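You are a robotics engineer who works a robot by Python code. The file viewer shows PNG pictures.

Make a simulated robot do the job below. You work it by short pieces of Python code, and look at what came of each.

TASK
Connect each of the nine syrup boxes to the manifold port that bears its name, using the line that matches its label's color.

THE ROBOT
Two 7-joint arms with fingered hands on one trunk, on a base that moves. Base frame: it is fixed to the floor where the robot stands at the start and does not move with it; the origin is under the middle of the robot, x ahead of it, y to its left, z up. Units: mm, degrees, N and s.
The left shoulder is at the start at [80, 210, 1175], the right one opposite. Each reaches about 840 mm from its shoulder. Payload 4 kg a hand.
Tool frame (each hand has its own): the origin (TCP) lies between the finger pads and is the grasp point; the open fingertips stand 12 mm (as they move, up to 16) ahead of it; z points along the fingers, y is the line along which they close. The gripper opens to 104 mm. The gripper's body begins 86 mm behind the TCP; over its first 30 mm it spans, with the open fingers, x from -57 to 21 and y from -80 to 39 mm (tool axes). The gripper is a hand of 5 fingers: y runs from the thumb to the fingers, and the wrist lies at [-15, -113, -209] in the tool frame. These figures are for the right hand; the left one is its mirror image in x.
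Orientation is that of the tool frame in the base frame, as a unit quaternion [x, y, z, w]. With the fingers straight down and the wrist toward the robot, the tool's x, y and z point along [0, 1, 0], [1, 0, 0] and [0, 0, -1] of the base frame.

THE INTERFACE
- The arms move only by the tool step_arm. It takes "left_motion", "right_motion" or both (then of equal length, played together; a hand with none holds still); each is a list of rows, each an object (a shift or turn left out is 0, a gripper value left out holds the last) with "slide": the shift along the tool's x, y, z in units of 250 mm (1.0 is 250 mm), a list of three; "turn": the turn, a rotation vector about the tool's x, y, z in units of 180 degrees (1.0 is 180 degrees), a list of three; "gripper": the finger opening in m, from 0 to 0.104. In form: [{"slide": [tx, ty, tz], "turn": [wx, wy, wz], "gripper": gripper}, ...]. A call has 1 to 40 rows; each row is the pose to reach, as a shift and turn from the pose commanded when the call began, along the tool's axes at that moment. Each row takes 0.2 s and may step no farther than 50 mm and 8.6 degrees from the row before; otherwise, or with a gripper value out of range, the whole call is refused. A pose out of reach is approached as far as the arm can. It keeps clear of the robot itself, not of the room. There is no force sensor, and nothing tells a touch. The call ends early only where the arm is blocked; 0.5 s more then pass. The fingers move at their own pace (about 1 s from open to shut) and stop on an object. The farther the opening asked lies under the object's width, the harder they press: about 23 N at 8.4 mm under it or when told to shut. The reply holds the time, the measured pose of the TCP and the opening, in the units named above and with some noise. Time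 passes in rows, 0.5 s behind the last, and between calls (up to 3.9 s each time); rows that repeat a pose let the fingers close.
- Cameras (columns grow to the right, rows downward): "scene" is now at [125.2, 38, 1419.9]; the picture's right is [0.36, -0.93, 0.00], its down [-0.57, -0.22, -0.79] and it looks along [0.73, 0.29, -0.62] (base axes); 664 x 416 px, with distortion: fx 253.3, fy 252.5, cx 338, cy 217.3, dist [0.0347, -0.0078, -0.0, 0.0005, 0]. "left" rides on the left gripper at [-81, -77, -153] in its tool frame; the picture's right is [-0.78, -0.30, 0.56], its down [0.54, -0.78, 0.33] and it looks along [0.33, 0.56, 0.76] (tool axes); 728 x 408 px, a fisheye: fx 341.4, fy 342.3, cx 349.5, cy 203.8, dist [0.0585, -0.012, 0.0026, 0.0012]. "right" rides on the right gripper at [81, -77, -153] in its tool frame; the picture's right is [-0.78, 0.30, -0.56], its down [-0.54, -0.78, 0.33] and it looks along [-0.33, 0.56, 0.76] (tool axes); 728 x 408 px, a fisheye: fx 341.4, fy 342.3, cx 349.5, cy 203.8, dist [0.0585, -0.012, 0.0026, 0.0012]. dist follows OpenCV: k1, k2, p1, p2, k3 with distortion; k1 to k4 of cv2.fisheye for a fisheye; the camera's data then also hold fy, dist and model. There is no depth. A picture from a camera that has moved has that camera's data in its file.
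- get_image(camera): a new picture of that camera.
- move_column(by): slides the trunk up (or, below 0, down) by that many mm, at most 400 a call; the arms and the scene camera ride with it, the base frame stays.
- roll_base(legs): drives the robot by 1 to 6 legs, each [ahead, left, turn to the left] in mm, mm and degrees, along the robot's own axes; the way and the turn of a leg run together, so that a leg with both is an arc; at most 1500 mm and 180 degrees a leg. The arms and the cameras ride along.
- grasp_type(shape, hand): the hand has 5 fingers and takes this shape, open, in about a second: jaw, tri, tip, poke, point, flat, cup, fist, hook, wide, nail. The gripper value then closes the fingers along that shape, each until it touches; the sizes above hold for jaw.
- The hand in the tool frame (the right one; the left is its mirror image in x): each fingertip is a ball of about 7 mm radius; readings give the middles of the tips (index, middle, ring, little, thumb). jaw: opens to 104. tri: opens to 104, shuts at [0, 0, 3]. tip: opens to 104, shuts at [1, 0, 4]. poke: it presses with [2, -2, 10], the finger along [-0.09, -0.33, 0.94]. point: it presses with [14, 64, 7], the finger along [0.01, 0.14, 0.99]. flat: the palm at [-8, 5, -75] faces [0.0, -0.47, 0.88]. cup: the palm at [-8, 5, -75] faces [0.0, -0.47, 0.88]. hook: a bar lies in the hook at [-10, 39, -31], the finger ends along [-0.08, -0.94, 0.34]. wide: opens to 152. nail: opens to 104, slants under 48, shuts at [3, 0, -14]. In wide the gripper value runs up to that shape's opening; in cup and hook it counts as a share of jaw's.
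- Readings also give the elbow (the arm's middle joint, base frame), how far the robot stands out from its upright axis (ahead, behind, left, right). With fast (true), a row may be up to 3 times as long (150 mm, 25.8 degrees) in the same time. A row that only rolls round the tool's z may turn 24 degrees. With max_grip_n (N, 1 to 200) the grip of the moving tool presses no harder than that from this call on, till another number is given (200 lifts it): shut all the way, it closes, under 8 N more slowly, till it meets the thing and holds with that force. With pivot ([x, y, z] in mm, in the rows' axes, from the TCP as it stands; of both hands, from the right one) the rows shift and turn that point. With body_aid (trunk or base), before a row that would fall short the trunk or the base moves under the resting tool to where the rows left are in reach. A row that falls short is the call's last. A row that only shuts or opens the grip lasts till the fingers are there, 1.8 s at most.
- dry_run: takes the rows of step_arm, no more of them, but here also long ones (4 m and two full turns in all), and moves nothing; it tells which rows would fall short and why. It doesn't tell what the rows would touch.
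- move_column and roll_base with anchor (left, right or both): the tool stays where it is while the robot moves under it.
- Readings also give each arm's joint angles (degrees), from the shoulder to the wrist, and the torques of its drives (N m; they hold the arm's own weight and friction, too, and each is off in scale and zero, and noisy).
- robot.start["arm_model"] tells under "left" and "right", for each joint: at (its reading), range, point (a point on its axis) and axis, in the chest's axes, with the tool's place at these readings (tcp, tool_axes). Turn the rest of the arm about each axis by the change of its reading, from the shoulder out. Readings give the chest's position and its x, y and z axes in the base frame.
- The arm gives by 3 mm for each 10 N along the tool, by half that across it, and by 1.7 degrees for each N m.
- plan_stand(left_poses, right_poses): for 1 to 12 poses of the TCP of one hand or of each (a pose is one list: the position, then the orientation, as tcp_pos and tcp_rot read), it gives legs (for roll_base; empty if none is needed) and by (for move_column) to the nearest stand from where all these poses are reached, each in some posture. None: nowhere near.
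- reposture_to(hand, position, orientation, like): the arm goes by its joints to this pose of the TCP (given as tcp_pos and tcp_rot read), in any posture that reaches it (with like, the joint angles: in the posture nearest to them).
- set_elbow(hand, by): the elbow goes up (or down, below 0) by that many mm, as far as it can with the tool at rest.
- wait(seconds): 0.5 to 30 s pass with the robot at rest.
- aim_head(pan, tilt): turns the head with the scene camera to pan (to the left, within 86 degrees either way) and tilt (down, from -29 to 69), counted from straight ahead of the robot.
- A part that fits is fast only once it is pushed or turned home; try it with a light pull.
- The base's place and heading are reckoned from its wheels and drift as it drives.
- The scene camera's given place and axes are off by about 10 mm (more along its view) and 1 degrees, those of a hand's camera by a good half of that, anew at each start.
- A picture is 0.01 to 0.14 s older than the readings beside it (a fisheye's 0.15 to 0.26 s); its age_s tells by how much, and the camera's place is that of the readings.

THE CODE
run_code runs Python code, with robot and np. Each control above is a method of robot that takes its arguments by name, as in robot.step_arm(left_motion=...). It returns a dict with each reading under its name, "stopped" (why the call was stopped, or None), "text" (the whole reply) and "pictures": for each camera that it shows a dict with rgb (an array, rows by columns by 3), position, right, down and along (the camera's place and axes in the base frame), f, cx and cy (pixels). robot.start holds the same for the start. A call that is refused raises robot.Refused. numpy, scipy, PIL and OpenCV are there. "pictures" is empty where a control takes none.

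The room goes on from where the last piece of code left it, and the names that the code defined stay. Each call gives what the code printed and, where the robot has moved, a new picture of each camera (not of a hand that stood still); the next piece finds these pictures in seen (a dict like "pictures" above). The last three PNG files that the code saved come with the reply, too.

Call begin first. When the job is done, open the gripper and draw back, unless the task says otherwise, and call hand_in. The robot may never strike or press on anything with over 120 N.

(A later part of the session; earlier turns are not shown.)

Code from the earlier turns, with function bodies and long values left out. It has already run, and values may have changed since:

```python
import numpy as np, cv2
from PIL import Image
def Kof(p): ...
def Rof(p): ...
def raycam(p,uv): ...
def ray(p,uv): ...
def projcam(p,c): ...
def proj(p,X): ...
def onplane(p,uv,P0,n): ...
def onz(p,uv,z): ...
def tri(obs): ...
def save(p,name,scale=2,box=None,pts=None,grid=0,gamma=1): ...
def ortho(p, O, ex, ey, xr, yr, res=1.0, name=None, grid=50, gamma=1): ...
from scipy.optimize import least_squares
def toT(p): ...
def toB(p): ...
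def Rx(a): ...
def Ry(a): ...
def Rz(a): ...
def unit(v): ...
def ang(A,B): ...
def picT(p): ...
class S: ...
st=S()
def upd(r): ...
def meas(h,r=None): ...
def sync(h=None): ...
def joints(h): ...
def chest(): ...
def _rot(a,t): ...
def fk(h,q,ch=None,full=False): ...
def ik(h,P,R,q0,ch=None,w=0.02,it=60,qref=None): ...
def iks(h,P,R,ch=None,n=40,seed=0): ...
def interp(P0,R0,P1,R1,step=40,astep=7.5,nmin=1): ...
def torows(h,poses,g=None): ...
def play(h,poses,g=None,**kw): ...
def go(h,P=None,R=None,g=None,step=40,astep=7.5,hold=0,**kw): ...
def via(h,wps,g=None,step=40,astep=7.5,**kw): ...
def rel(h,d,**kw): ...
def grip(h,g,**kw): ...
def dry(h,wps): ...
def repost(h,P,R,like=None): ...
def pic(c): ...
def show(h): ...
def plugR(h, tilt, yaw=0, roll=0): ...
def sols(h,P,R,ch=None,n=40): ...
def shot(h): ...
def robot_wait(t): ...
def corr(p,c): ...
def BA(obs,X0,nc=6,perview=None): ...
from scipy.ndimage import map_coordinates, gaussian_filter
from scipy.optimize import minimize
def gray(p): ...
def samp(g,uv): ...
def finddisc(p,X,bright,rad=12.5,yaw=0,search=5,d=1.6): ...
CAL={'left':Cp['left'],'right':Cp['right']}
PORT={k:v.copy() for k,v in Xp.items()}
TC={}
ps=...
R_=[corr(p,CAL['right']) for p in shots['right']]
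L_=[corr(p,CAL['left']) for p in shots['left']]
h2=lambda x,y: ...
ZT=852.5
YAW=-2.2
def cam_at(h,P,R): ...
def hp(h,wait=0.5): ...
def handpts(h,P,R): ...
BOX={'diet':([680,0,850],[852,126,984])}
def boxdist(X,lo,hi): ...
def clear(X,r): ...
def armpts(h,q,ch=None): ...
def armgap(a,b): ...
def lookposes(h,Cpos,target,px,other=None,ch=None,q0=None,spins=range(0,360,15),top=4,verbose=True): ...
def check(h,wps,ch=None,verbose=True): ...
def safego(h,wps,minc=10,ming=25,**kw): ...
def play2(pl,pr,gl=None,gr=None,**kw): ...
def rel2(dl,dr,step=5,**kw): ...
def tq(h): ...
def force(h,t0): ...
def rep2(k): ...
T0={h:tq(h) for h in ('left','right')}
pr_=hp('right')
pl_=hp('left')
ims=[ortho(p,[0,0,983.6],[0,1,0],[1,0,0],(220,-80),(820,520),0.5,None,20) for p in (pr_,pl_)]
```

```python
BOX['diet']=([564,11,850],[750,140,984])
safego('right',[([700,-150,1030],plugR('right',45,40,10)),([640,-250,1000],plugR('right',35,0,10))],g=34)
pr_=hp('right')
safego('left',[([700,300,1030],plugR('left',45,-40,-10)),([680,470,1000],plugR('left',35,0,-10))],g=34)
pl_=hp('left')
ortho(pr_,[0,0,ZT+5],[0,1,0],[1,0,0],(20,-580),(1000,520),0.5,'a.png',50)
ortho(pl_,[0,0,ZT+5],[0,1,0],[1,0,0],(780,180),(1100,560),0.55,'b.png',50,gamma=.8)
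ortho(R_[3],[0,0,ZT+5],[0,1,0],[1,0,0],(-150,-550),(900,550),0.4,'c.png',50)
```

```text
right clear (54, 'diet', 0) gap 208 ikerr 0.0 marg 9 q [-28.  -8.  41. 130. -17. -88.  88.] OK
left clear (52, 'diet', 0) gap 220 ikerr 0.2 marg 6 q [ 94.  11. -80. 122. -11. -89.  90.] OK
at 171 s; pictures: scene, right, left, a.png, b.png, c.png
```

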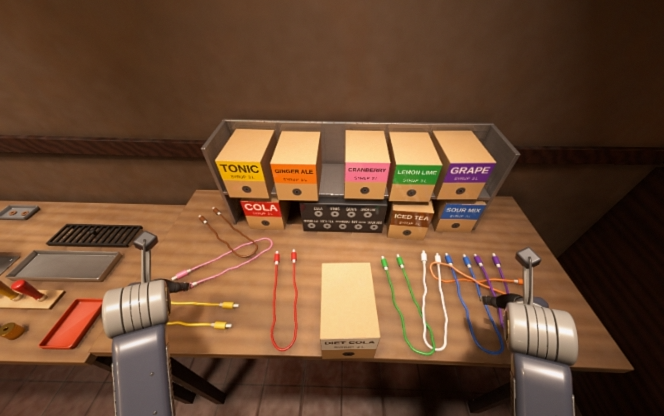

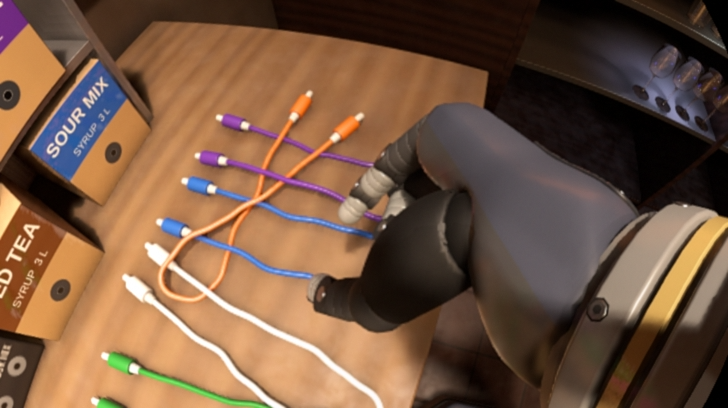

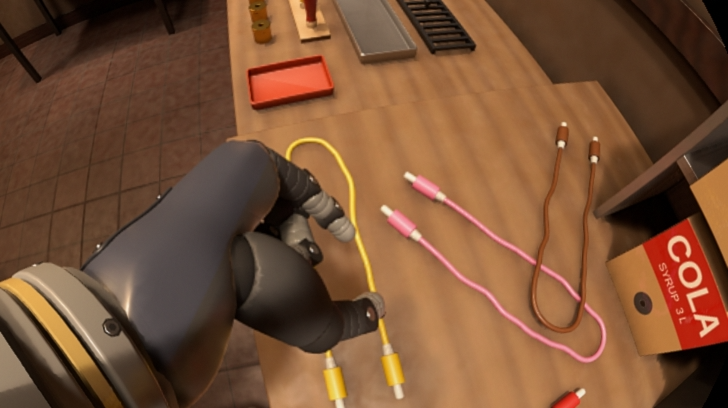

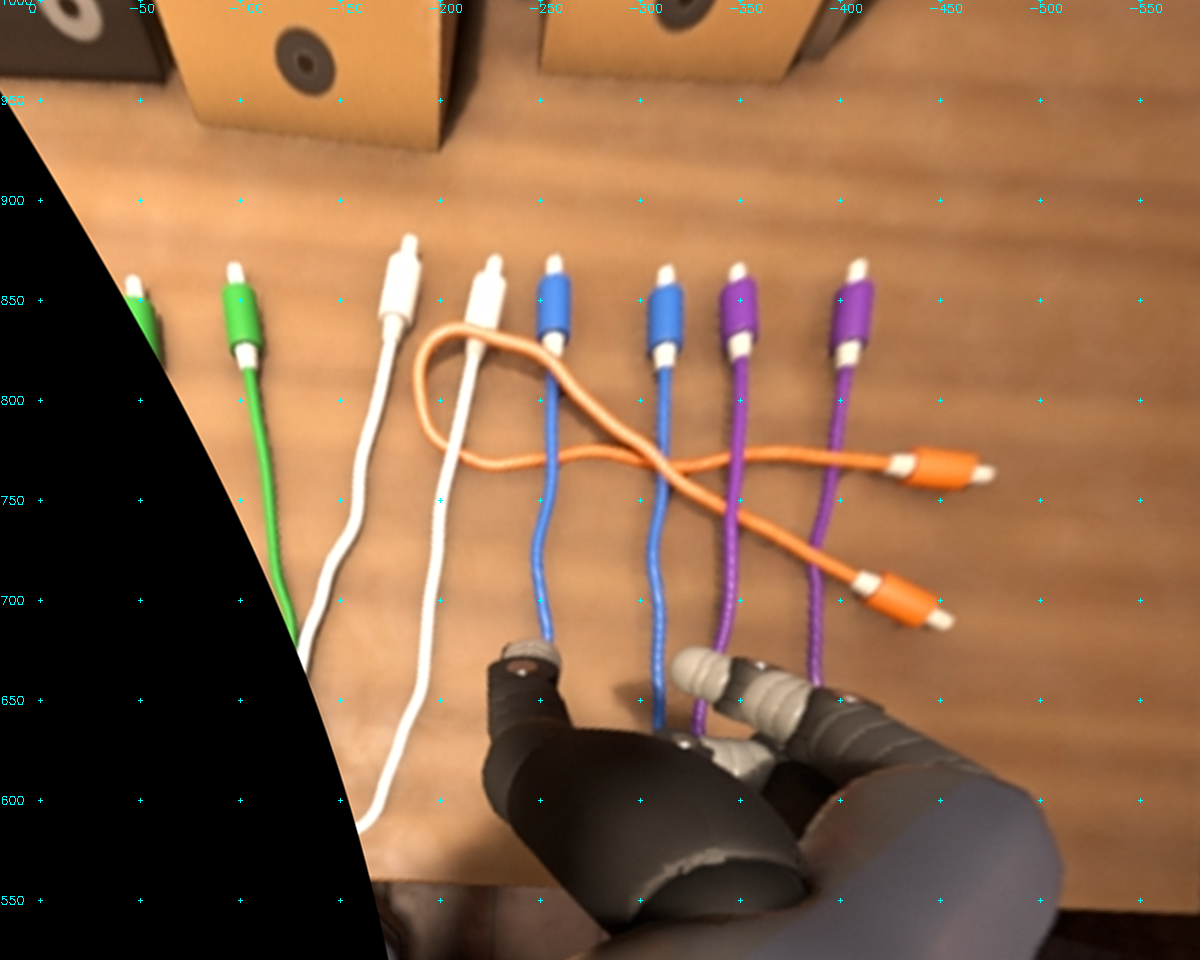

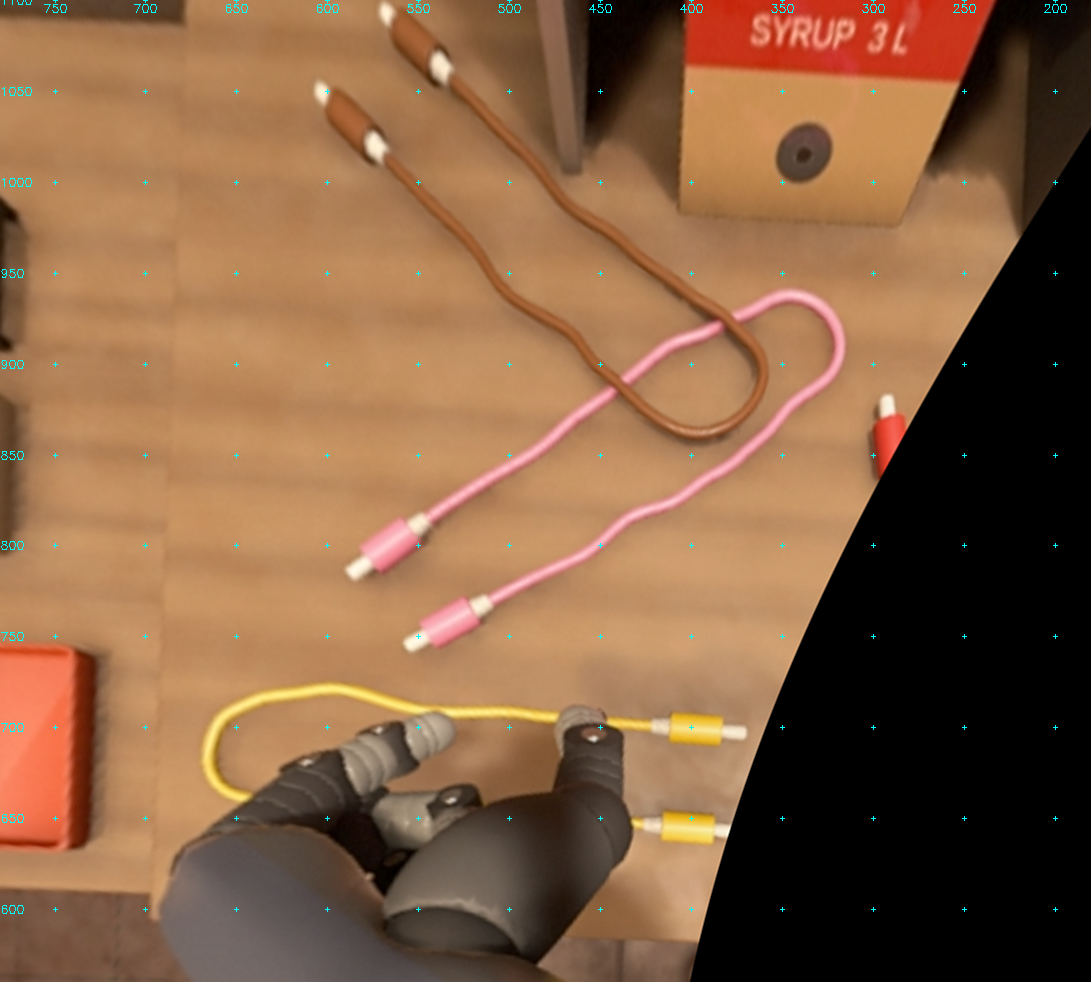

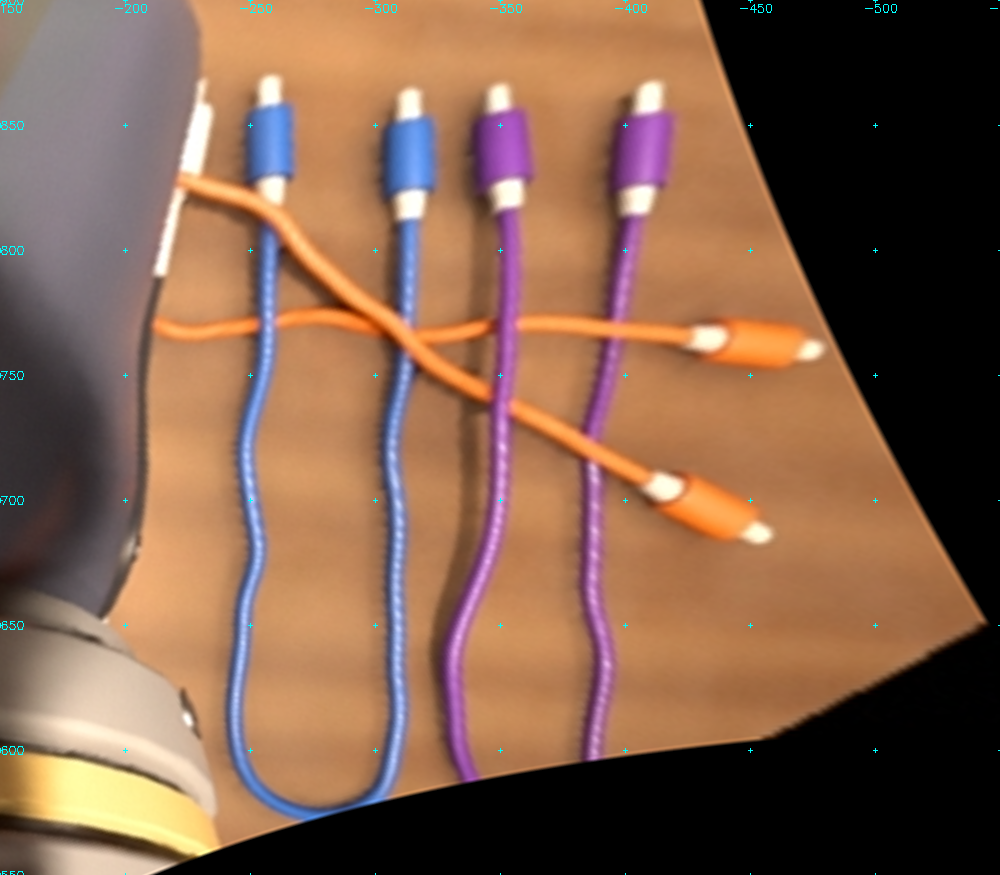

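```python
lib7=r'''
DIM=dict(r=8.,hl=13.,rt=4.,lt=12.)
def lab(p):
    if 'lab' not in p:
        L=cv2.cvtColor(np.ascontiguousarray(p['rgb']).astype(np.float32)/255,cv2.COLOR_RGB2Lab); p['lab']=cv2.GaussianBlur(L,(0,0),.5)
    return p['lab']
def samp3(L,uv):
    return np.stack([map_coordinates(L[...,k],[uv[:,1],uv[:,0]],order=1,mode='nearest') for k in range(3)],1)
def plugedges(p,C,d,D=None):
    D=D or DIM; v=unit(C-p['position']); n=unit(np.cross(d,v)); e=np.cross(d,n); e=e if e@v<0 else -e   # e faces the camera
    X=[];Tn=[];K=[]; back=(v@d>0); r,hl,rt,lt=D['r'],D['hl'],D['rt'],D['lt']; k=abs(v@d)/max(.2,abs(v@e))
    for sg in (1,-1):
        for t in np.linspace(-hl+2,hl-2,9): X.append(C+t*d+sg*r*n); Tn.append(d); K.append(0)
        t0=hl+1+(min(lt-5,k*np.sqrt(r*r-rt*rt)) if back else 0)
        for t in np.linspace(t0,hl+lt-2,5): X.append(C+t*d+sg*rt*n); Tn.append(d); K.append(1)
    for a in np.radians(np.linspace(-65,65,7)):
        o=np.cos(a)*e+np.sin(a)*n; tg=-np.sin(a)*e+np.cos(a)*n; of=-np.cos(a)*e+np.sin(a)*n; tf=np.sin(a)*e+np.cos(a)*n
        X.append(C+hl*d+r*o); Tn.append(tg); K.append(2)
        X.append(C-hl*d+r*o); Tn.append(tg); K.append(3)
        X.append(C+(hl+lt)*d+(rt-.7)*(o if back else of)); Tn.append(tg if back else tf); K.append(4)
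    X=np.array(X); uv=proj(p,X); t=proj(p,X+np.array(Tn)*.5)-uv; t/=np.linalg.norm(t,axis=1,keepdims=True)+1e-9
    return X,uv,np.c_[-t[:,1],t[:,0]],np.array(K)
def occl(p,X,balls):
    m=np.ones(len(X),bool)
    if balls is None: return m
    dr=X-p['position']; L=np.linalg.norm(dr,axis=1); dr=dr/L[:,None]
    for b in balls:
        w=b[:3]-p['position']; t=dr@w; m&=~((np.linalg.norm(w-dr*t[:,None],axis=1)<b[3])&(t<L+3))
    return m
def plugscore(p,C,d,w,D=None,mask=None):
    X,uv,nn,K=plugedges(p,C,d,D); L=lab(p)
    g=np.linalg.norm((samp3(L,uv+nn*w)-samp3(L,uv-nn*w))*[.8,1,1],axis=1); s=np.sqrt(g+2)
    return s[mask].mean() if mask is not None else s.mean()
def dirof(yaw,pitch=0): return np.array([np.cos(np.radians(yaw))*np.cos(np.radians(pitch)),np.sin(np.radians(yaw))*np.cos(np.radians(pitch)),np.sin(np.radians(pitch))])
def yawof(d): return np.degrees(np.arctan2(d[1],d[0]))
def pitchof(d): return np.degrees(np.arcsin(d[2]/np.linalg.norm(d)))
def nm(f,x0,st_,it=400):
    return minimize(f,x0,method='Nelder-Mead',options=dict(xatol=.02,fatol=1e-4,maxfev=it,initial_simplex=np.array(x0)+np.r_[np.zeros((1,len(x0))),np.diag(st_)]))
def fit_table(p,u,v,yaw,z=None,rng=6,ar=10):
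    z=ZT+DIM['r'] if z is None else z
    f=lambda x,w:-plugscore(p,np.array([x[0],x[1],z]),dirof(x[2]),w)
    G=[(u+a,v+b,yaw+c) for a in np.arange(-rng,rng+.1,2) for b in np.arange(-rng,rng+.1,2) for c in np.arange(-ar,ar+.1,5)]
    x=min(G,key=lambda x:f(x,2)); x=nm(lambda x:f(x,1.6),x,[1,1,3]).x; so=nm(lambda x:f(x,.9),x,[.5,.5,1.5])
    return np.array([so.x[0],so.x[1],z]),so.x[2],-so.fun
def plugview(p,C,d,size=34,out=420,extra=None,gamma=.8):
    X,uv,nn,K=plugedges(p,C,d); c=proj(p,C+d*8); hw=size*p['f']/np.linalg.norm(C-p['position']); s_=out/(2*hw)
    M=np.array([[s_,0,out/2-c[0]*s_],[0,s_,out/2-c[1]*s_]])
    im=cv2.warpAffine(np.ascontiguousarray((255*(p['rgb']/255.)**gamma).astype(np.uint8)),M,(out,out),flags=cv2.INTER_CUBIC)
    for q in uv@M[:,:2].T+M[:,2]: cv2.circle(im,(int(round(q[0])),int(round(q[1]))),1,(0,255,255),-1)
    if extra is not None:
        for q in proj(p,np.atleast_2d(extra))@M[:,:2].T+M[:,2]: cv2.drawMarker(im,(int(round(q[0])),int(round(q[1]))),(0,255,0),0,7,1)
    return im
def tile(ims,name='a.png',cols=3):
    ims=list(ims)
    while len(ims)%cols and len(ims)>cols: ims.append(np.zeros_like(ims[0]))
    Image.fromarray(np.vstack([np.hstack(ims[i:i+cols]) for i in range(0,len(ims),cols)])).save(name)
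'''
exec(lib7)
cases=[(L_[7],568,800,0),(pl_,697,398,-92),(L_[6],697,398,-92),(L_[7],800,566,122),(L_[7],757,534,116),(pr_,843,-313,0),(R_[8],843,-313,0)][1:]
ims=[]
for p,u,v,yw in cases:
    C_,y_,s_=fit_table(p,u,v,yw)
    def f(x): return -plugscore(p,np.array([x[0],x[1],ZT+8]),dirof(x[2]),.9,dict(r=x[3],hl=x[4],rt=x[5],lt=x[6]))
    so=nm(f,[C_[0],C_[1],y_,8,13,4,12],[.5,.5,1,.5,.7,.4,.7],900); print(C_,round(y_,1),round(s_,2),so.x,round(-so.fun,2))
    ims.append(plugview(p,C_,dirof(y_)))
tile(ims)
```

```text
[698.68 397.31 860.5 ] -94.6 4.34 [698.74 397.96 -94.72   7.87  13.95   3.25  13.4 ] 4.82
[698.5  396.13 860.5 ] -93.5 4.42 [698.6  396.94 -94.38   8.05  13.82   3.61  13.63] 5.0
[798.45 563.28 860.5 ] 126.6 4.14 [799.18 562.17 126.22   7.88  13.9    3.52  13.17] 4.49
[756.6  530.66 860.5 ] 119.5 4.08 [756.63 530.58 119.43   8.33  12.2    3.59  13.59] 4.2
[ 836.95 -311.3   860.5 ] -0.4 5.42 [ 835.66 -311.28   -0.82    8.31   14.21    3.7    12.79] 5.55
[ 837.39 -311.83  860.5 ] 0.8 4.88 [ 836.42 -311.62   -0.13    8.12   14.09    3.37   12.94] 5.32
at 171 s; pictures: a.png
```

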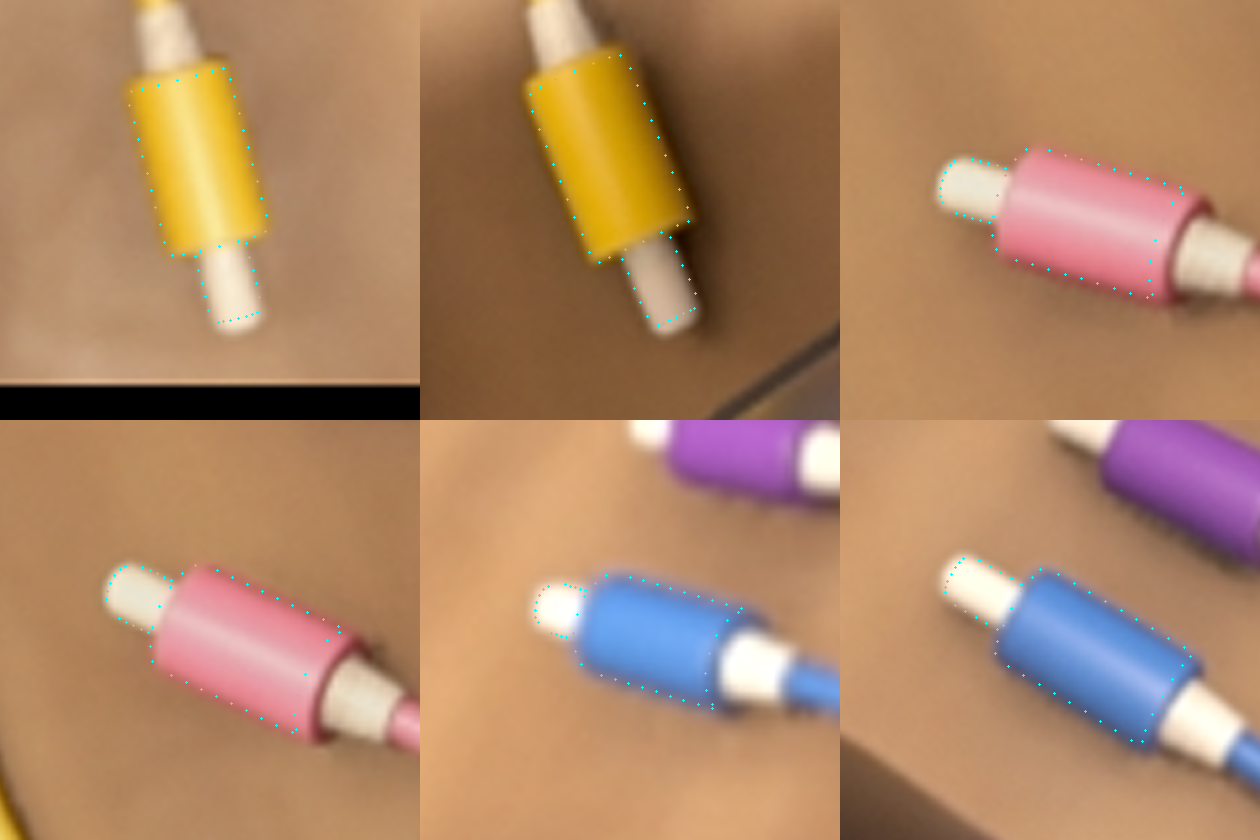

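```python
DIM.update(r=8.,hl=14.,rt=3.6,lt=13.3)
lib8=r'''
GP=np.array([0,0,3.5]); G={}
def toolnow(h,p):
    Pm,Rm=meas(h); return .5*(p['T'][0]+Pm),p['T'][1]
def grasp_pose(h,C,yaw,tilt=40,roll=0,back=3,dz=.5):
    R=plugR(h,tilt,yaw,roll); return C-dirof(yaw)*back+[0,0,dz]-R@GP,R
def hover(h,u,v,yaw,tilt=40,up=45,pre=(),g=34,z=None,roll=0,**kw):
    P,R=grasp_pose(h,np.array([u,v,ZT+8 if z is None else z]),yaw,tilt,roll)
    if not safego(h,list(pre)+[(P+[0,0,up],R)],g=g,**kw): return None
    G[h]=dict(tilt=tilt,z=z,roll=roll)
    return relook(h,u,v,yaw,rng=8,ar=15)
def relook(h,u=None,v=None,yaw=None,rng=4,ar=5):
    g=G[h]
    if u is None: u,v,yaw=g['C'][0],g['C'][1],g['yaw']
    p=hp(h); C,y,s_=fit_table(p,u,v,yaw,g['z'],rng,ar); g.update(C=C,yaw=y,p=p,T=p['T'])
    print('plug',C,round(y,1),'score',round(s_,2),'tool-cmd',p['T'][0]-st.cmd[h][0],meas(h)[0]-st.cmd[h][0])
    return plugview(p,C,dirof(y))
def toplug(h,up,step=10,back=3,**kw):
    g=G[h]; P,R=grasp_pose(h,g['C'],g['yaw'],g['tilt'],g['roll'],back); off=g['T'][0]-g['p']['raw']['cmd'][0]
    return go(h,P+[0,0,up]-off,R,step=step,**kw)
'''
exec(lib8)
im=hover('left',853,291,0,pre=[([780,330,1000],plugR('left',40,0,0))])
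show('left'); tile([im])
```

```text
left clear (24, 'diet', 12) gap 286 ikerr 0.1 marg 12 q [ 20.  35. -65.  73. -21. -90. 144.] OK
plug [852.14 288.53 860.5 ] 7.1 score 4.04 tool-cmd [-1.89 -1.67  0.19] [-1.88  1.16 -0.88]
left P [845.87 292.16 907.8 ] cmdErr [-1.88  1.16 -0.88] aErr [ 0.11 -0.19  0.18] w 34.8 q [ 19.6  33.7 -63.6  74.1 -22.8 -90.2 144. ] elb [ 476.03  377.06 1039.9 ]
at 174 s; pictures: scene, left, a.png
```

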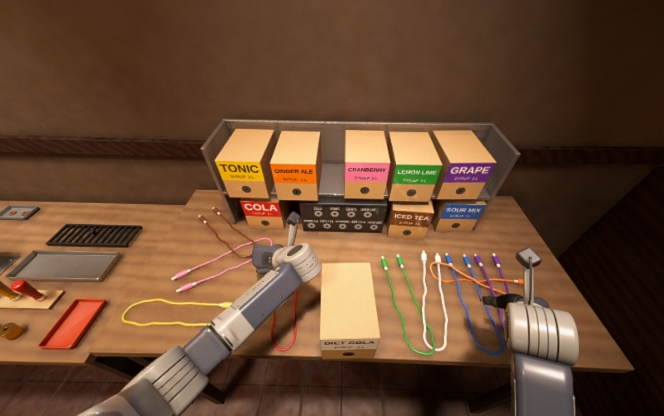

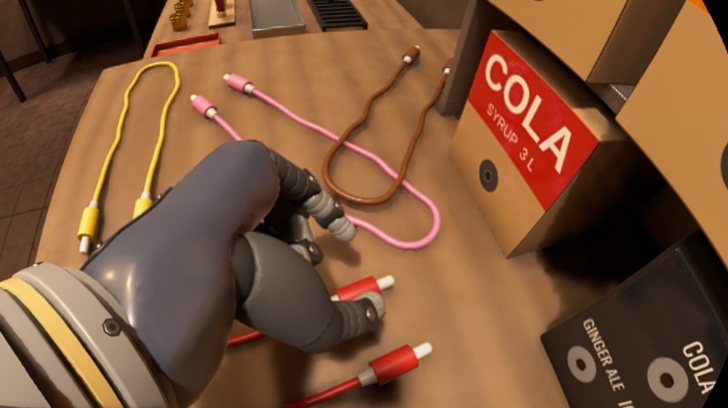

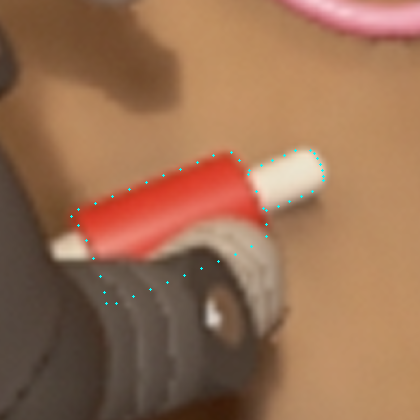

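```python
G['left']['yaw']=4
toplug('left',14); im=relook('left',ar=10); show('left')
toplug('left',0,step=5); im2=relook('left'); show('left')
tile([im,im2])
```

```text
plug [851.7  290.66 860.5 ] 7.1 score 4.82 tool-cmd [-2.48 -0.01 -0.42] [-1.13 -0.49 -1.89]
left P [847.66 289.34 875.6 ] cmdErr [-1.13 -0.49 -1.89] aErr [ 0.31 -0.13  0.11] w 34.8 q [ 14.1  34.1 -61.4  65.5 -22.8 -89.2 150.9] elb [ 483.81  365.69 1039.7 ]
plug [852.73 288.92 860.5 ] 6.9 score 4.75 tool-cmd [-1.08 -1.    0.54] [-0.9  -1.03 -1.2 ]
left P [848.07 288.99 862.9 ] cmdErr [-0.9  -1.03 -1.2 ] aErr [ 0.22  0.06 -0.25] w 34.8 q [ 10.8  35.  -59.8  60.7 -22.  -89.2 154.4] elb [ 487.07  356.88 1038.8 ]
at 177 s; pictures: scene, left, a.png
```

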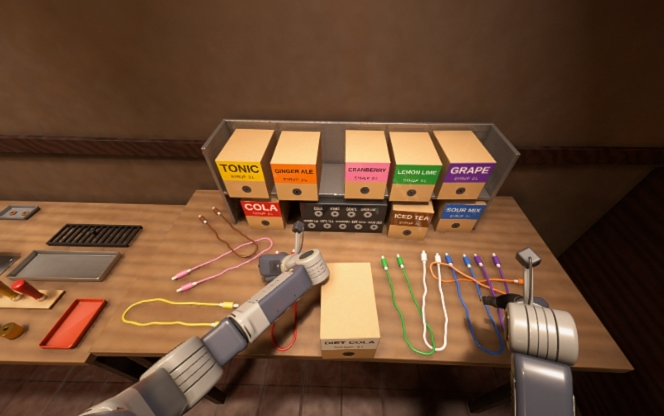

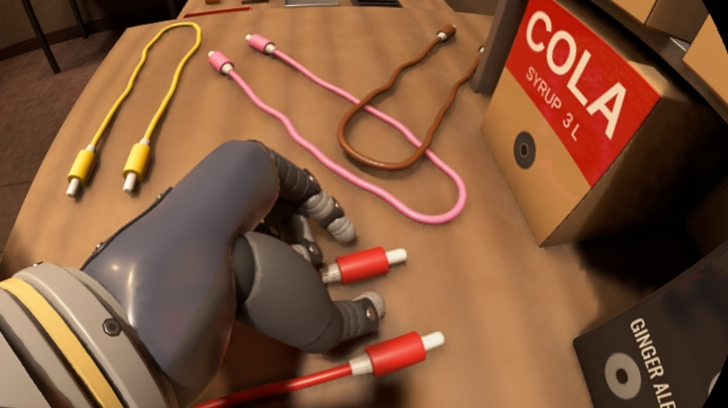

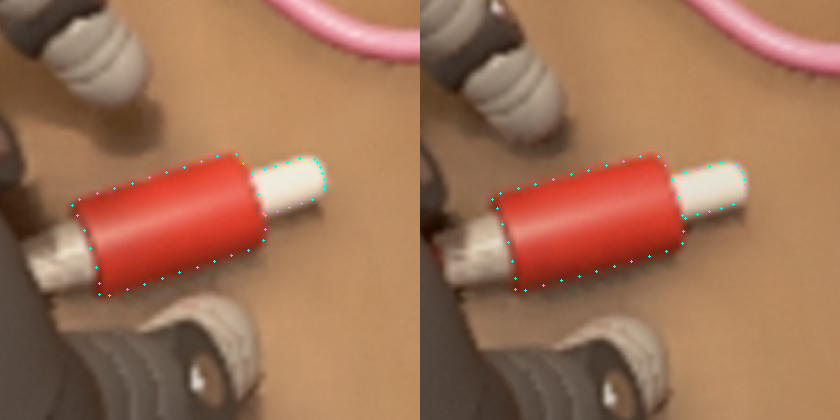

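```python
w=grip('left',0); print(w,st.r['left_fingertips']); p1=hp('left')
rel('left',[0,0,40],step=8); p2=hp('left'); print(st.r['left_gripper_width'],st.r['left_fingertips'])
g=G['left']; Ct=g['T'][1].T@(g['C']-g['T'][0]); dt=g['T'][1].T@dirof(g['yaw']); print(Ct,dt)
tile([plugview(p,p['T'][0]+p['T'][1]@Ct,p['T'][1]@dt) for p in (p1,p2)])
```

```text
12.7 [[-1.5, 8.9, 2.7], [9.1, -4.2, -50.3], [24.5, -6.8, -57.0], [36.3, -7.9, -64.4], [0.3, -14.4, 2.2]]
0.2 [[-1.4, 2.1, 3.9], [7.8, -4.1, -51.9], [23.9, -6.5, -60.3], [36.3, -8.2, -65.8], [2.0, -3.6, 1.7]]
[-1.02 -0.7   6.25] [-0.77  0.    0.64]
at 181 s; pictures: scene, left, a.png
```

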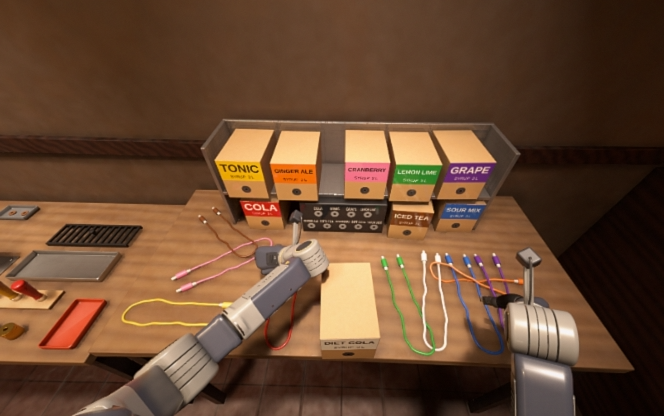

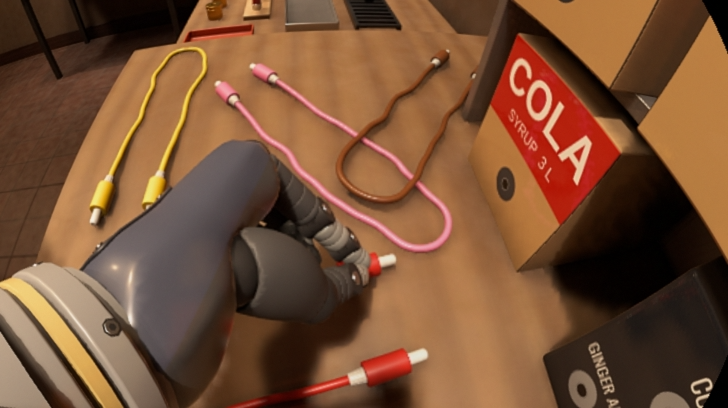

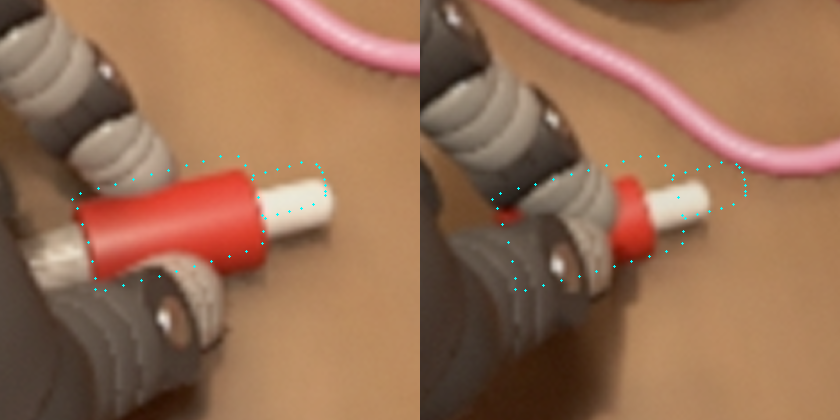

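```python
grip('left',34); grip('left',34)
toplug('left',14); im=relook('left',rng=6,ar=10)
t0=tq('left')
toplug('left',-2,step=5); im2=relook('left'); show('left'); print(force('left',t0),st.r['left_fingertips'])
g=G['left']; Ct=g['T'][1].T@(g['C']-g['T'][0]); dt=g['T'][1].T@dirof(g['yaw']); print(Ct,dt)
w=grip('left',0,max_grip_n=7); print(w,st.r['left_fingertips']); p1=hp('left'); print(force('left',t0))
rel('left',[0,0,30],step=6); p2=hp('left'); print(st.r['left_gripper_width'],st.r['left_fingertips'])
tile([im2]+[plugview(p,p['T'][0]+p['T'][1]@Ct,p['T'][1]@dt) for p in (p1,p2)])
```

```text
plug [846.9  296.03 860.5 ] 20.4 score 3.15 tool-cmd [-0.79 -0.28 -2.77] [-1.19 -0.07 -1.84]
plug [846.28 302.38 860.5 ] 22.6 score 3.68 tool-cmd [-2.09  0.06  7.35] [-2.3   1.09  7.15]
left P [840.47 295.56 871.6 ] cmdErr [-2.3   1.09  7.15] aErr [-0.38 -0.83 -0.  ] w 34.3 q [  1.4  40.4 -52.9  50.5 -17.8 -96.7 164.2] elb [ 518.71  328.3  1055.8 ]
[-2.24  1.53 -9.8 ] [[-0.1, 24.6, 3.5], [7.7, -3.4, -47.2], [25.4, -7.3, -54.7], [35.8, -7.8, -61.5], [0.5, -24.1, 2.9]]
[ 1.25  5.53 13.74] [-0.76  0.04  0.65]
0.1 [[-1.5, 5.9, 3.4], [7.7, -3.4, -47.2], [25.4, -7.3, -54.7], [35.8, -7.8, -61.5], [0.4, -8.4, 2.7]]
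[-1.44  1.18 -9.16]
0.1 [[-1.4, 3.8, 3.8], [8.1, -2.1, -58.3], [25.2, -4.1, -65.1], [36.7, -6.2, -70.7], [1.4, -6.4, 2.9]]
at 190 s; pictures: scene, left, a.png
```

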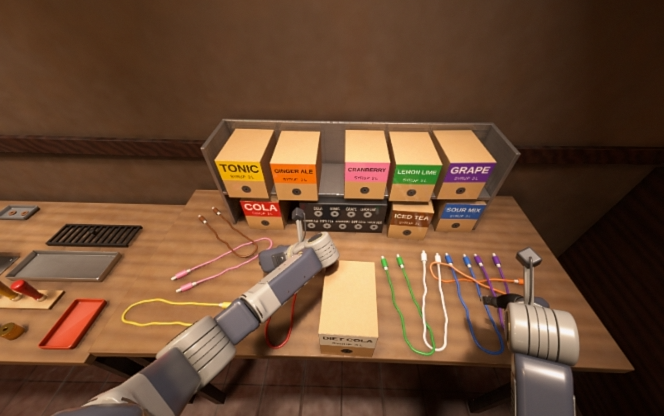

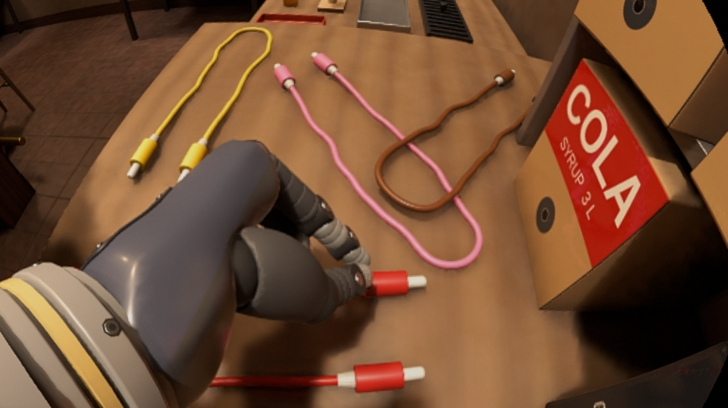

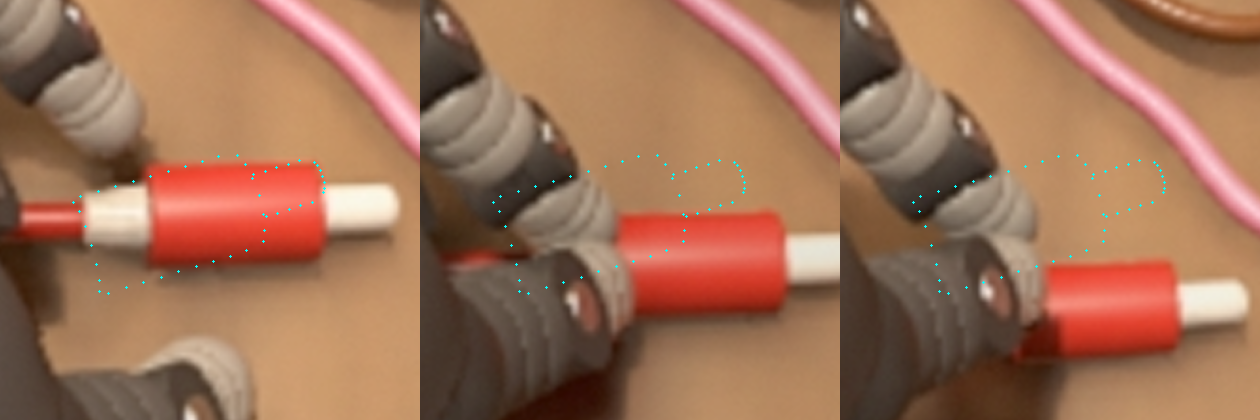

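```python
lib9=r'''
COL=dict(red=(205,55,45),yellow=(225,180,25),pink=(235,130,145),brown=(140,70,30),green=(50,160,50),blue=(60,115,205),purple=(135,55,160),orange=(250,125,45),white=(250,245,225))
def colprob(p,col):
    key='cp'+col
    if key not in p:
        hsv=cv2.cvtColor(np.ascontiguousarray(p['rgb']).astype(np.float32)/255,cv2.COLOR_RGB2HSV); H,S_,V=hsv[...,0],hsv[...,1],hsv[...,2]
        sg=lambda x:1/(1+np.exp(-np.clip(x,-30,30)))
        def hue(h0,w): return sg((w-np.abs((H-h0+180)%360-180))/1.5)
        m={'red':hue(2,12)*sg((S_-.5)*20),'yellow':hue(48,9)*sg((S_-.55)*20),'pink':hue(348,17)*sg((S_-.22)*25)*sg((.68-S_)*20),'green':hue(115,45)*sg((S_-.3)*20),
           'blue':hue(218,25)*sg((S_-.25)*20),'purple':hue(290,30)*sg((S_-.25)*20),'orange':hue(22,7)*sg((S_-.68)*25)*sg((V-.5)*20),'brown':hue(20,5.5)*sg((S_-.66)*25)*sg((.75-V)*20),
           'white':sg((.27-S_)*25)*sg((V-.55)*15)}[col]
        p[key]=m*sg((V-.12)*30)
    return p[key]
def regscore(p,col,C,d):
    v=unit(C-p['position']); n=unit(np.cross(d,v)); cp=colprob(p,col); wp=colprob(p,'white')
    I=np.array([C+t*d+s_*n for t in (-10,-5,0,5,10) for s_ in (-6,0,6)]); O=np.array([C+t*d+s_*n for t in (-9,0,9) for s_ in (-11,11)]+[C+t*d+s_*n for t in (-20,20) for s_ in (-7.5,7.5)])
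    W=np.array([C+t*d+s_*n for t in (20,24) for s_ in (-1.5,1.5)]); W0=np.array([C+32*d,C+23*d+6.5*n,C+23*d-6.5*n])
    uv=proj(p,np.r_[I,O,W,W0]); a=samp(cp,uv[:25]); b=samp(wp,uv[25:])
    return a[:15].mean()-.7*a[15:].mean()+.5*b[:4].mean()-.3*b[4:].mean()
def fit_table(p,u,v,yaw,z=None,rng=6,ar=10,col=None):
    z=ZT+DIM['r'] if z is None else z
    f=lambda x,w:-plugscore(p,np.array([x[0],x[1],z]),dirof(x[2]),w)
    fr=lambda x:-regscore(p,col,np.array([x[0],x[1],z]),dirof(x[2]))
    sp=2 if rng<=10 else 3
    Gd=[(u+a,v+b,yaw+c) for a in np.arange(-rng,rng+.1,sp) for b in np.arange(-rng,rng+.1,sp) for c in np.arange(-ar,ar+.1,5 if ar<=15 else 10)]
    cand=sorted(Gd,key=fr)[:25]
    x=min(cand,key=lambda x:f(x,2)+2*fr(x)); x=nm(lambda x:f(x,1.6)+2*fr(x),x,[1,1,3]).x; so=nm(lambda x:f(x,.9),x,[.5,.5,1.5])
    return np.array([so.x[0],so.x[1],z]),so.x[2],(-so.fun,-fr(so.x))
def hover(h,col,u,v,yaw,tilt=40,up=45,pre=(),g=34,z=None,roll=0,rng=14,ar=20,**kw):
    P,R=grasp_pose(h,np.array([u,v,ZT+8 if z is None else z]),yaw,tilt,roll)
    d=unit(R@(GP-TC[h]['position']))
    if not safego(h,list(pre)+[(P+d*up/d[2],R)],g=g,**kw): return None
    G[h]=dict(tilt=tilt,z=z,roll=roll,col=col)
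    return relook(h,u,v,yaw,rng=rng,ar=ar)
def relook(h,u=None,v=None,yaw=None,rng=4,ar=5):
    g=G[h]
    if u is None: u,v,yaw=g['C'][0],g['C'][1],g['yaw']
    p=hp(h); C,y,s_=fit_table(p,u,v,yaw,g['z'],rng,ar,g['col']); g.update(C=C,yaw=y,p=p,T=p['T'],s=s_)
    print('plug',C,round(y,1),'score',np.round(s_,2),'tool-cmd',p['T'][0]-st.cmd[h][0],meas(h)[0]-st.cmd[h][0])
    return plugview(p,C,dirof(y))
def bodyclear(h,P,R):
    q,e=ik(h,P,R,joints(h)); X,r=armpts(h,q); idx=np.arange(len(X))>6
    return clear(X[idx],r[idx]),e
def toplug(h,up,step=10,back=3,dyaw=0,minc=4,**kw):
    g=G[h]; P,R=grasp_pose(h,g['C'],g['yaw']+dyaw,g['tilt'],g['roll'],back); off=g['T'][0]-g['p']['raw']['cmd'][0]
    c,e=bodyclear(h,P,R)
    if c[0]<minc or e>1: raise RuntimeError(f'clearance {c} ik {e}')
    return go(h,P+[0,0,up]-off,R,step=step,**kw)
'''
exec(lib9)
rel('left',[0,10,40],g=34)
p=hp('right'); 
im=hover('left','red',858,291,5,pre=[([840,300,930],plugR('left',40,5,0))]); tile([im])
ps=pic('scene'); save(ps,'b.png',4,(260,230,420,370))
```

```text
left clear (8, 'diet', 11) gap 272 ikerr 0.0 marg 12 q [ 11.  37. -60.  69. -20. -95. 150.] OK
NOT MOVED
Traceback (most recent call last):
  File "code35", line 54, in <module>
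    im=hover('left','red',858,291,5,pre=[([840,300,930],plugR('left',40,5,0))]); tile([im])
                                                                                 ~~~~^^^^^^
TypeError: Cannot handle this data type: (1, 1), |O
at 191 s; pictures: scene, left
```

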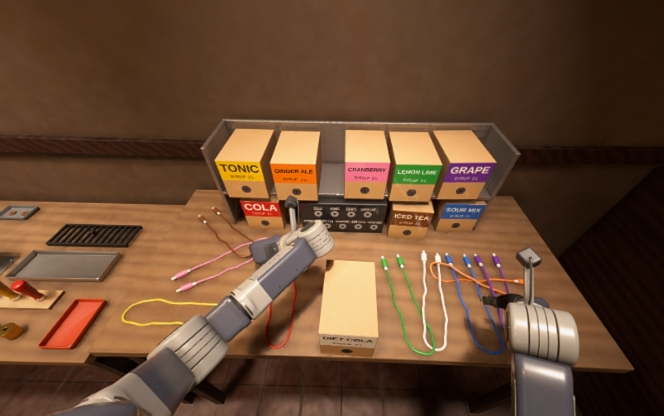

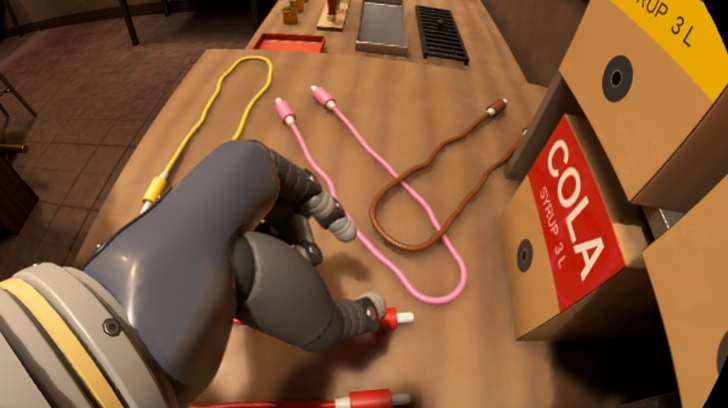

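```python
def pnp(p,names_=None,init=np.zeros(6),search=8,prior=(8,8,8,1,1,1),verbose=True,qmin=.05):
    pc=corr(p,init); ob=[]
    for n in (names_ or PORT):
        if np.dot(PORT[n]-pc['position'],pc['along'])<30: continue
        d=finddisc(pc,PORT[n],n[0]=='m',rad=13.2,yaw=YAW,search=search,d=max(1.5,1.0*np.linalg.norm(PORT[n]-pc['position'])/pc['f']))
        if d and d['q']>qmin and abs(d['r']-13.2)<2: ob.append((n,d['uv']))
    if not ob: return pc,init,0
    def f(c): return np.r_[(proj(corr(p,c),np.array([PORT[n] for n,_ in ob]))-np.array([u for _,u in ob])).ravel(),(c-init)/np.array(prior)*.2]
    so=least_squares(f,init,loss='soft_l1',f_scale=.3)
    if verbose: print('pnp',len(ob),so.x,'res',np.sqrt(np.mean(so.fun[:-6]**2)).round(2))
    return corr(p,so.x),so.x,len(ob)
ps=pic('scene')
cl={'TONIC':(237,190),'GINGER':(296,192),'CRAN':(368,191),'LEMON':(416,195),'GRAPE':(461,191),'ICED':(409,229),'SOUR':(452,224),'COLA':(265,222)}
c0=least_squares(lambda c:np.r_[(proj(corr(ps,c),np.array([PORT[n] for n in cl]))-np.array(list(cl.values()))).ravel(),c/np.array([10,10,10,1,1,1])*.5],np.zeros(6)).x; print(c0)
psc,CAL['scene'],n=pnp(ps,init=c0,search=4,qmin=.02)
ortho(psc,[0,0,983.6],[0,1,0],[1,0,0],(220,-80),(820,520),0.5,'a.png',20)
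```

```text
[-49.93 -49.73  24.33  -3.69   3.74   0.5 ]
pnp 15 [-9.48 -5.25 -0.83 -0.58  0.87  0.18] res 0.1
at 191 s; pictures: a.png
```

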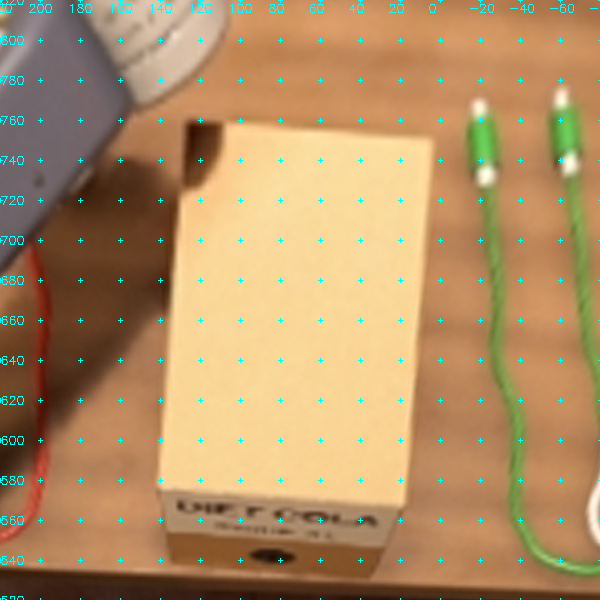

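```python
psc,CAL['scene'],n=pnp(ps,init=CAL['scene'],search=4,qmin=.02)
BOX['diet']=([567,3,850],[760,138,984])
im=hover('left','red',858,291,-5,pre=[([840,300,940],plugR('left',40,-5,0))],ar=25); tile([im])
g=G['left']
for dy in (0,-5,-10,-15): print(dy,bodyclear('left',*grasp_pose('left',g['C'],g['yaw']+dy)))
```

```text
pnp 15 [-7.71 -2.69 -1.22 -0.4   0.76  0.17] res 0.1
left clear (23, 'diet', 12) gap 284 ikerr 0.0 marg 12 q [ 21.  32. -66.  77. -23. -88. 141.] OK
plug [863.16 296.97 860.5 ] 6.3 score [4.82 1.46] tool-cmd [-1.33 -1.17 -2.08] [-1.24  0.02 -1.38]
0 ((np.float64(-17.396131852995694), 'diet', 5), np.float64(0.21645718739643693))
-5 ((np.float64(-7.916473950004416), 'diet', 5), np.float64(0.13930832284747918))
-10 ((np.float64(3.441100560757633), 'diet', 5), np.float64(0.1480174704522338))
-15 ((np.float64(16.20555305344824), 'diet', 5), np.float64(0.19247778787261866))
at 194 s; pictures: scene, left, a.png
```

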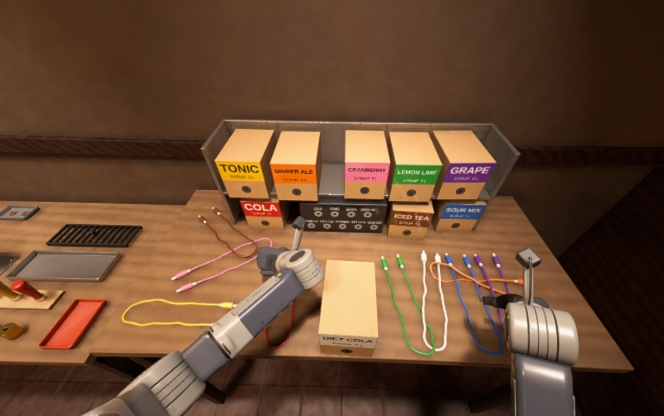

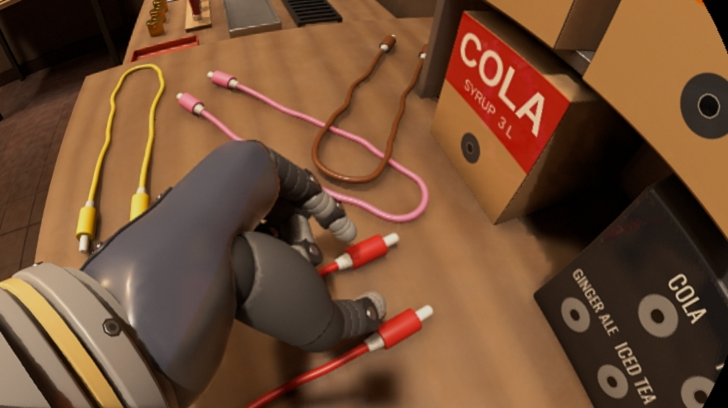

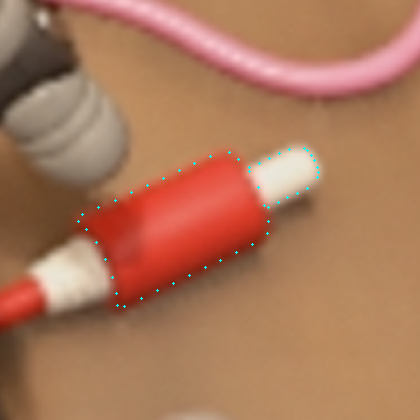

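```python
def inhand0(h):
    g=G[h]; g['Ct']=g['T'][1].T@(g['C']-g['T'][0]); g['dt']=g['T'][1].T@dirof(g['yaw']); return g['Ct'],g['dt']
toplug('left',16,dyaw=-11); im=relook('left')
t0=tq('left')
toplug('left',-2,step=5,dyaw=-11); im2=relook('left'); print(force('left',t0),st.r['left_fingertips'])
Ct,dt=inhand0('left'); print(Ct,dt)
w=grip('left',0,max_grip_n=7); print(w,st.r['left_fingertips']); p1=hp('left'); print(force('left',t0))
rel('left',[0,0,30],step=6); p2=hp('left'); print(st.r['left_gripper_width'],st.r['left_fingertips'])
tile([im2]+[plugview(p,p['T'][0]+p['T'][1]@Ct,p['T'][1]@dt) for p in (p1,p2)])
```

```text
plug [863.65 297.42 860.5 ] 7.0 score [4.64 1.45] tool-cmd [-0.63 -0.78 -2.73] [-0.13  0.1  -3.06]
plug [863.29 297.17 860.5 ] 6.3 score [4.78 1.44] tool-cmd [-2.3  -0.8  -1.74] [-2.47 -1.25 -1.71]
[-0.6   0.   -0.66] [[-0.5, 24.2, 3.8], [8.8, -3.8, -48.1], [25.0, -6.9, -55.9], [35.9, -8.1, -61.6], [-0.1, -25.5, 3.4]]
[-3.67 -0.15  5.88] [-0.76  0.18  0.63]
9.4 [[-1.4, 11.2, 5.0], [9.1, -4.0, -52.5], [25.3, -6.1, -59.6], [36.3, -6.8, -66.3], [-1.3, -15.5, 3.8]]
[-0.36  0.08 -0.34]
11.2 [[-1.6, 10.7, 5.2], [7.9, -4.1, -52.6], [25.0, -5.6, -61.6], [36.4, -6.5, -66.5], [-0.6, -16.0, 2.7]]
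at 201 s; pictures: scene, left, a.png
```

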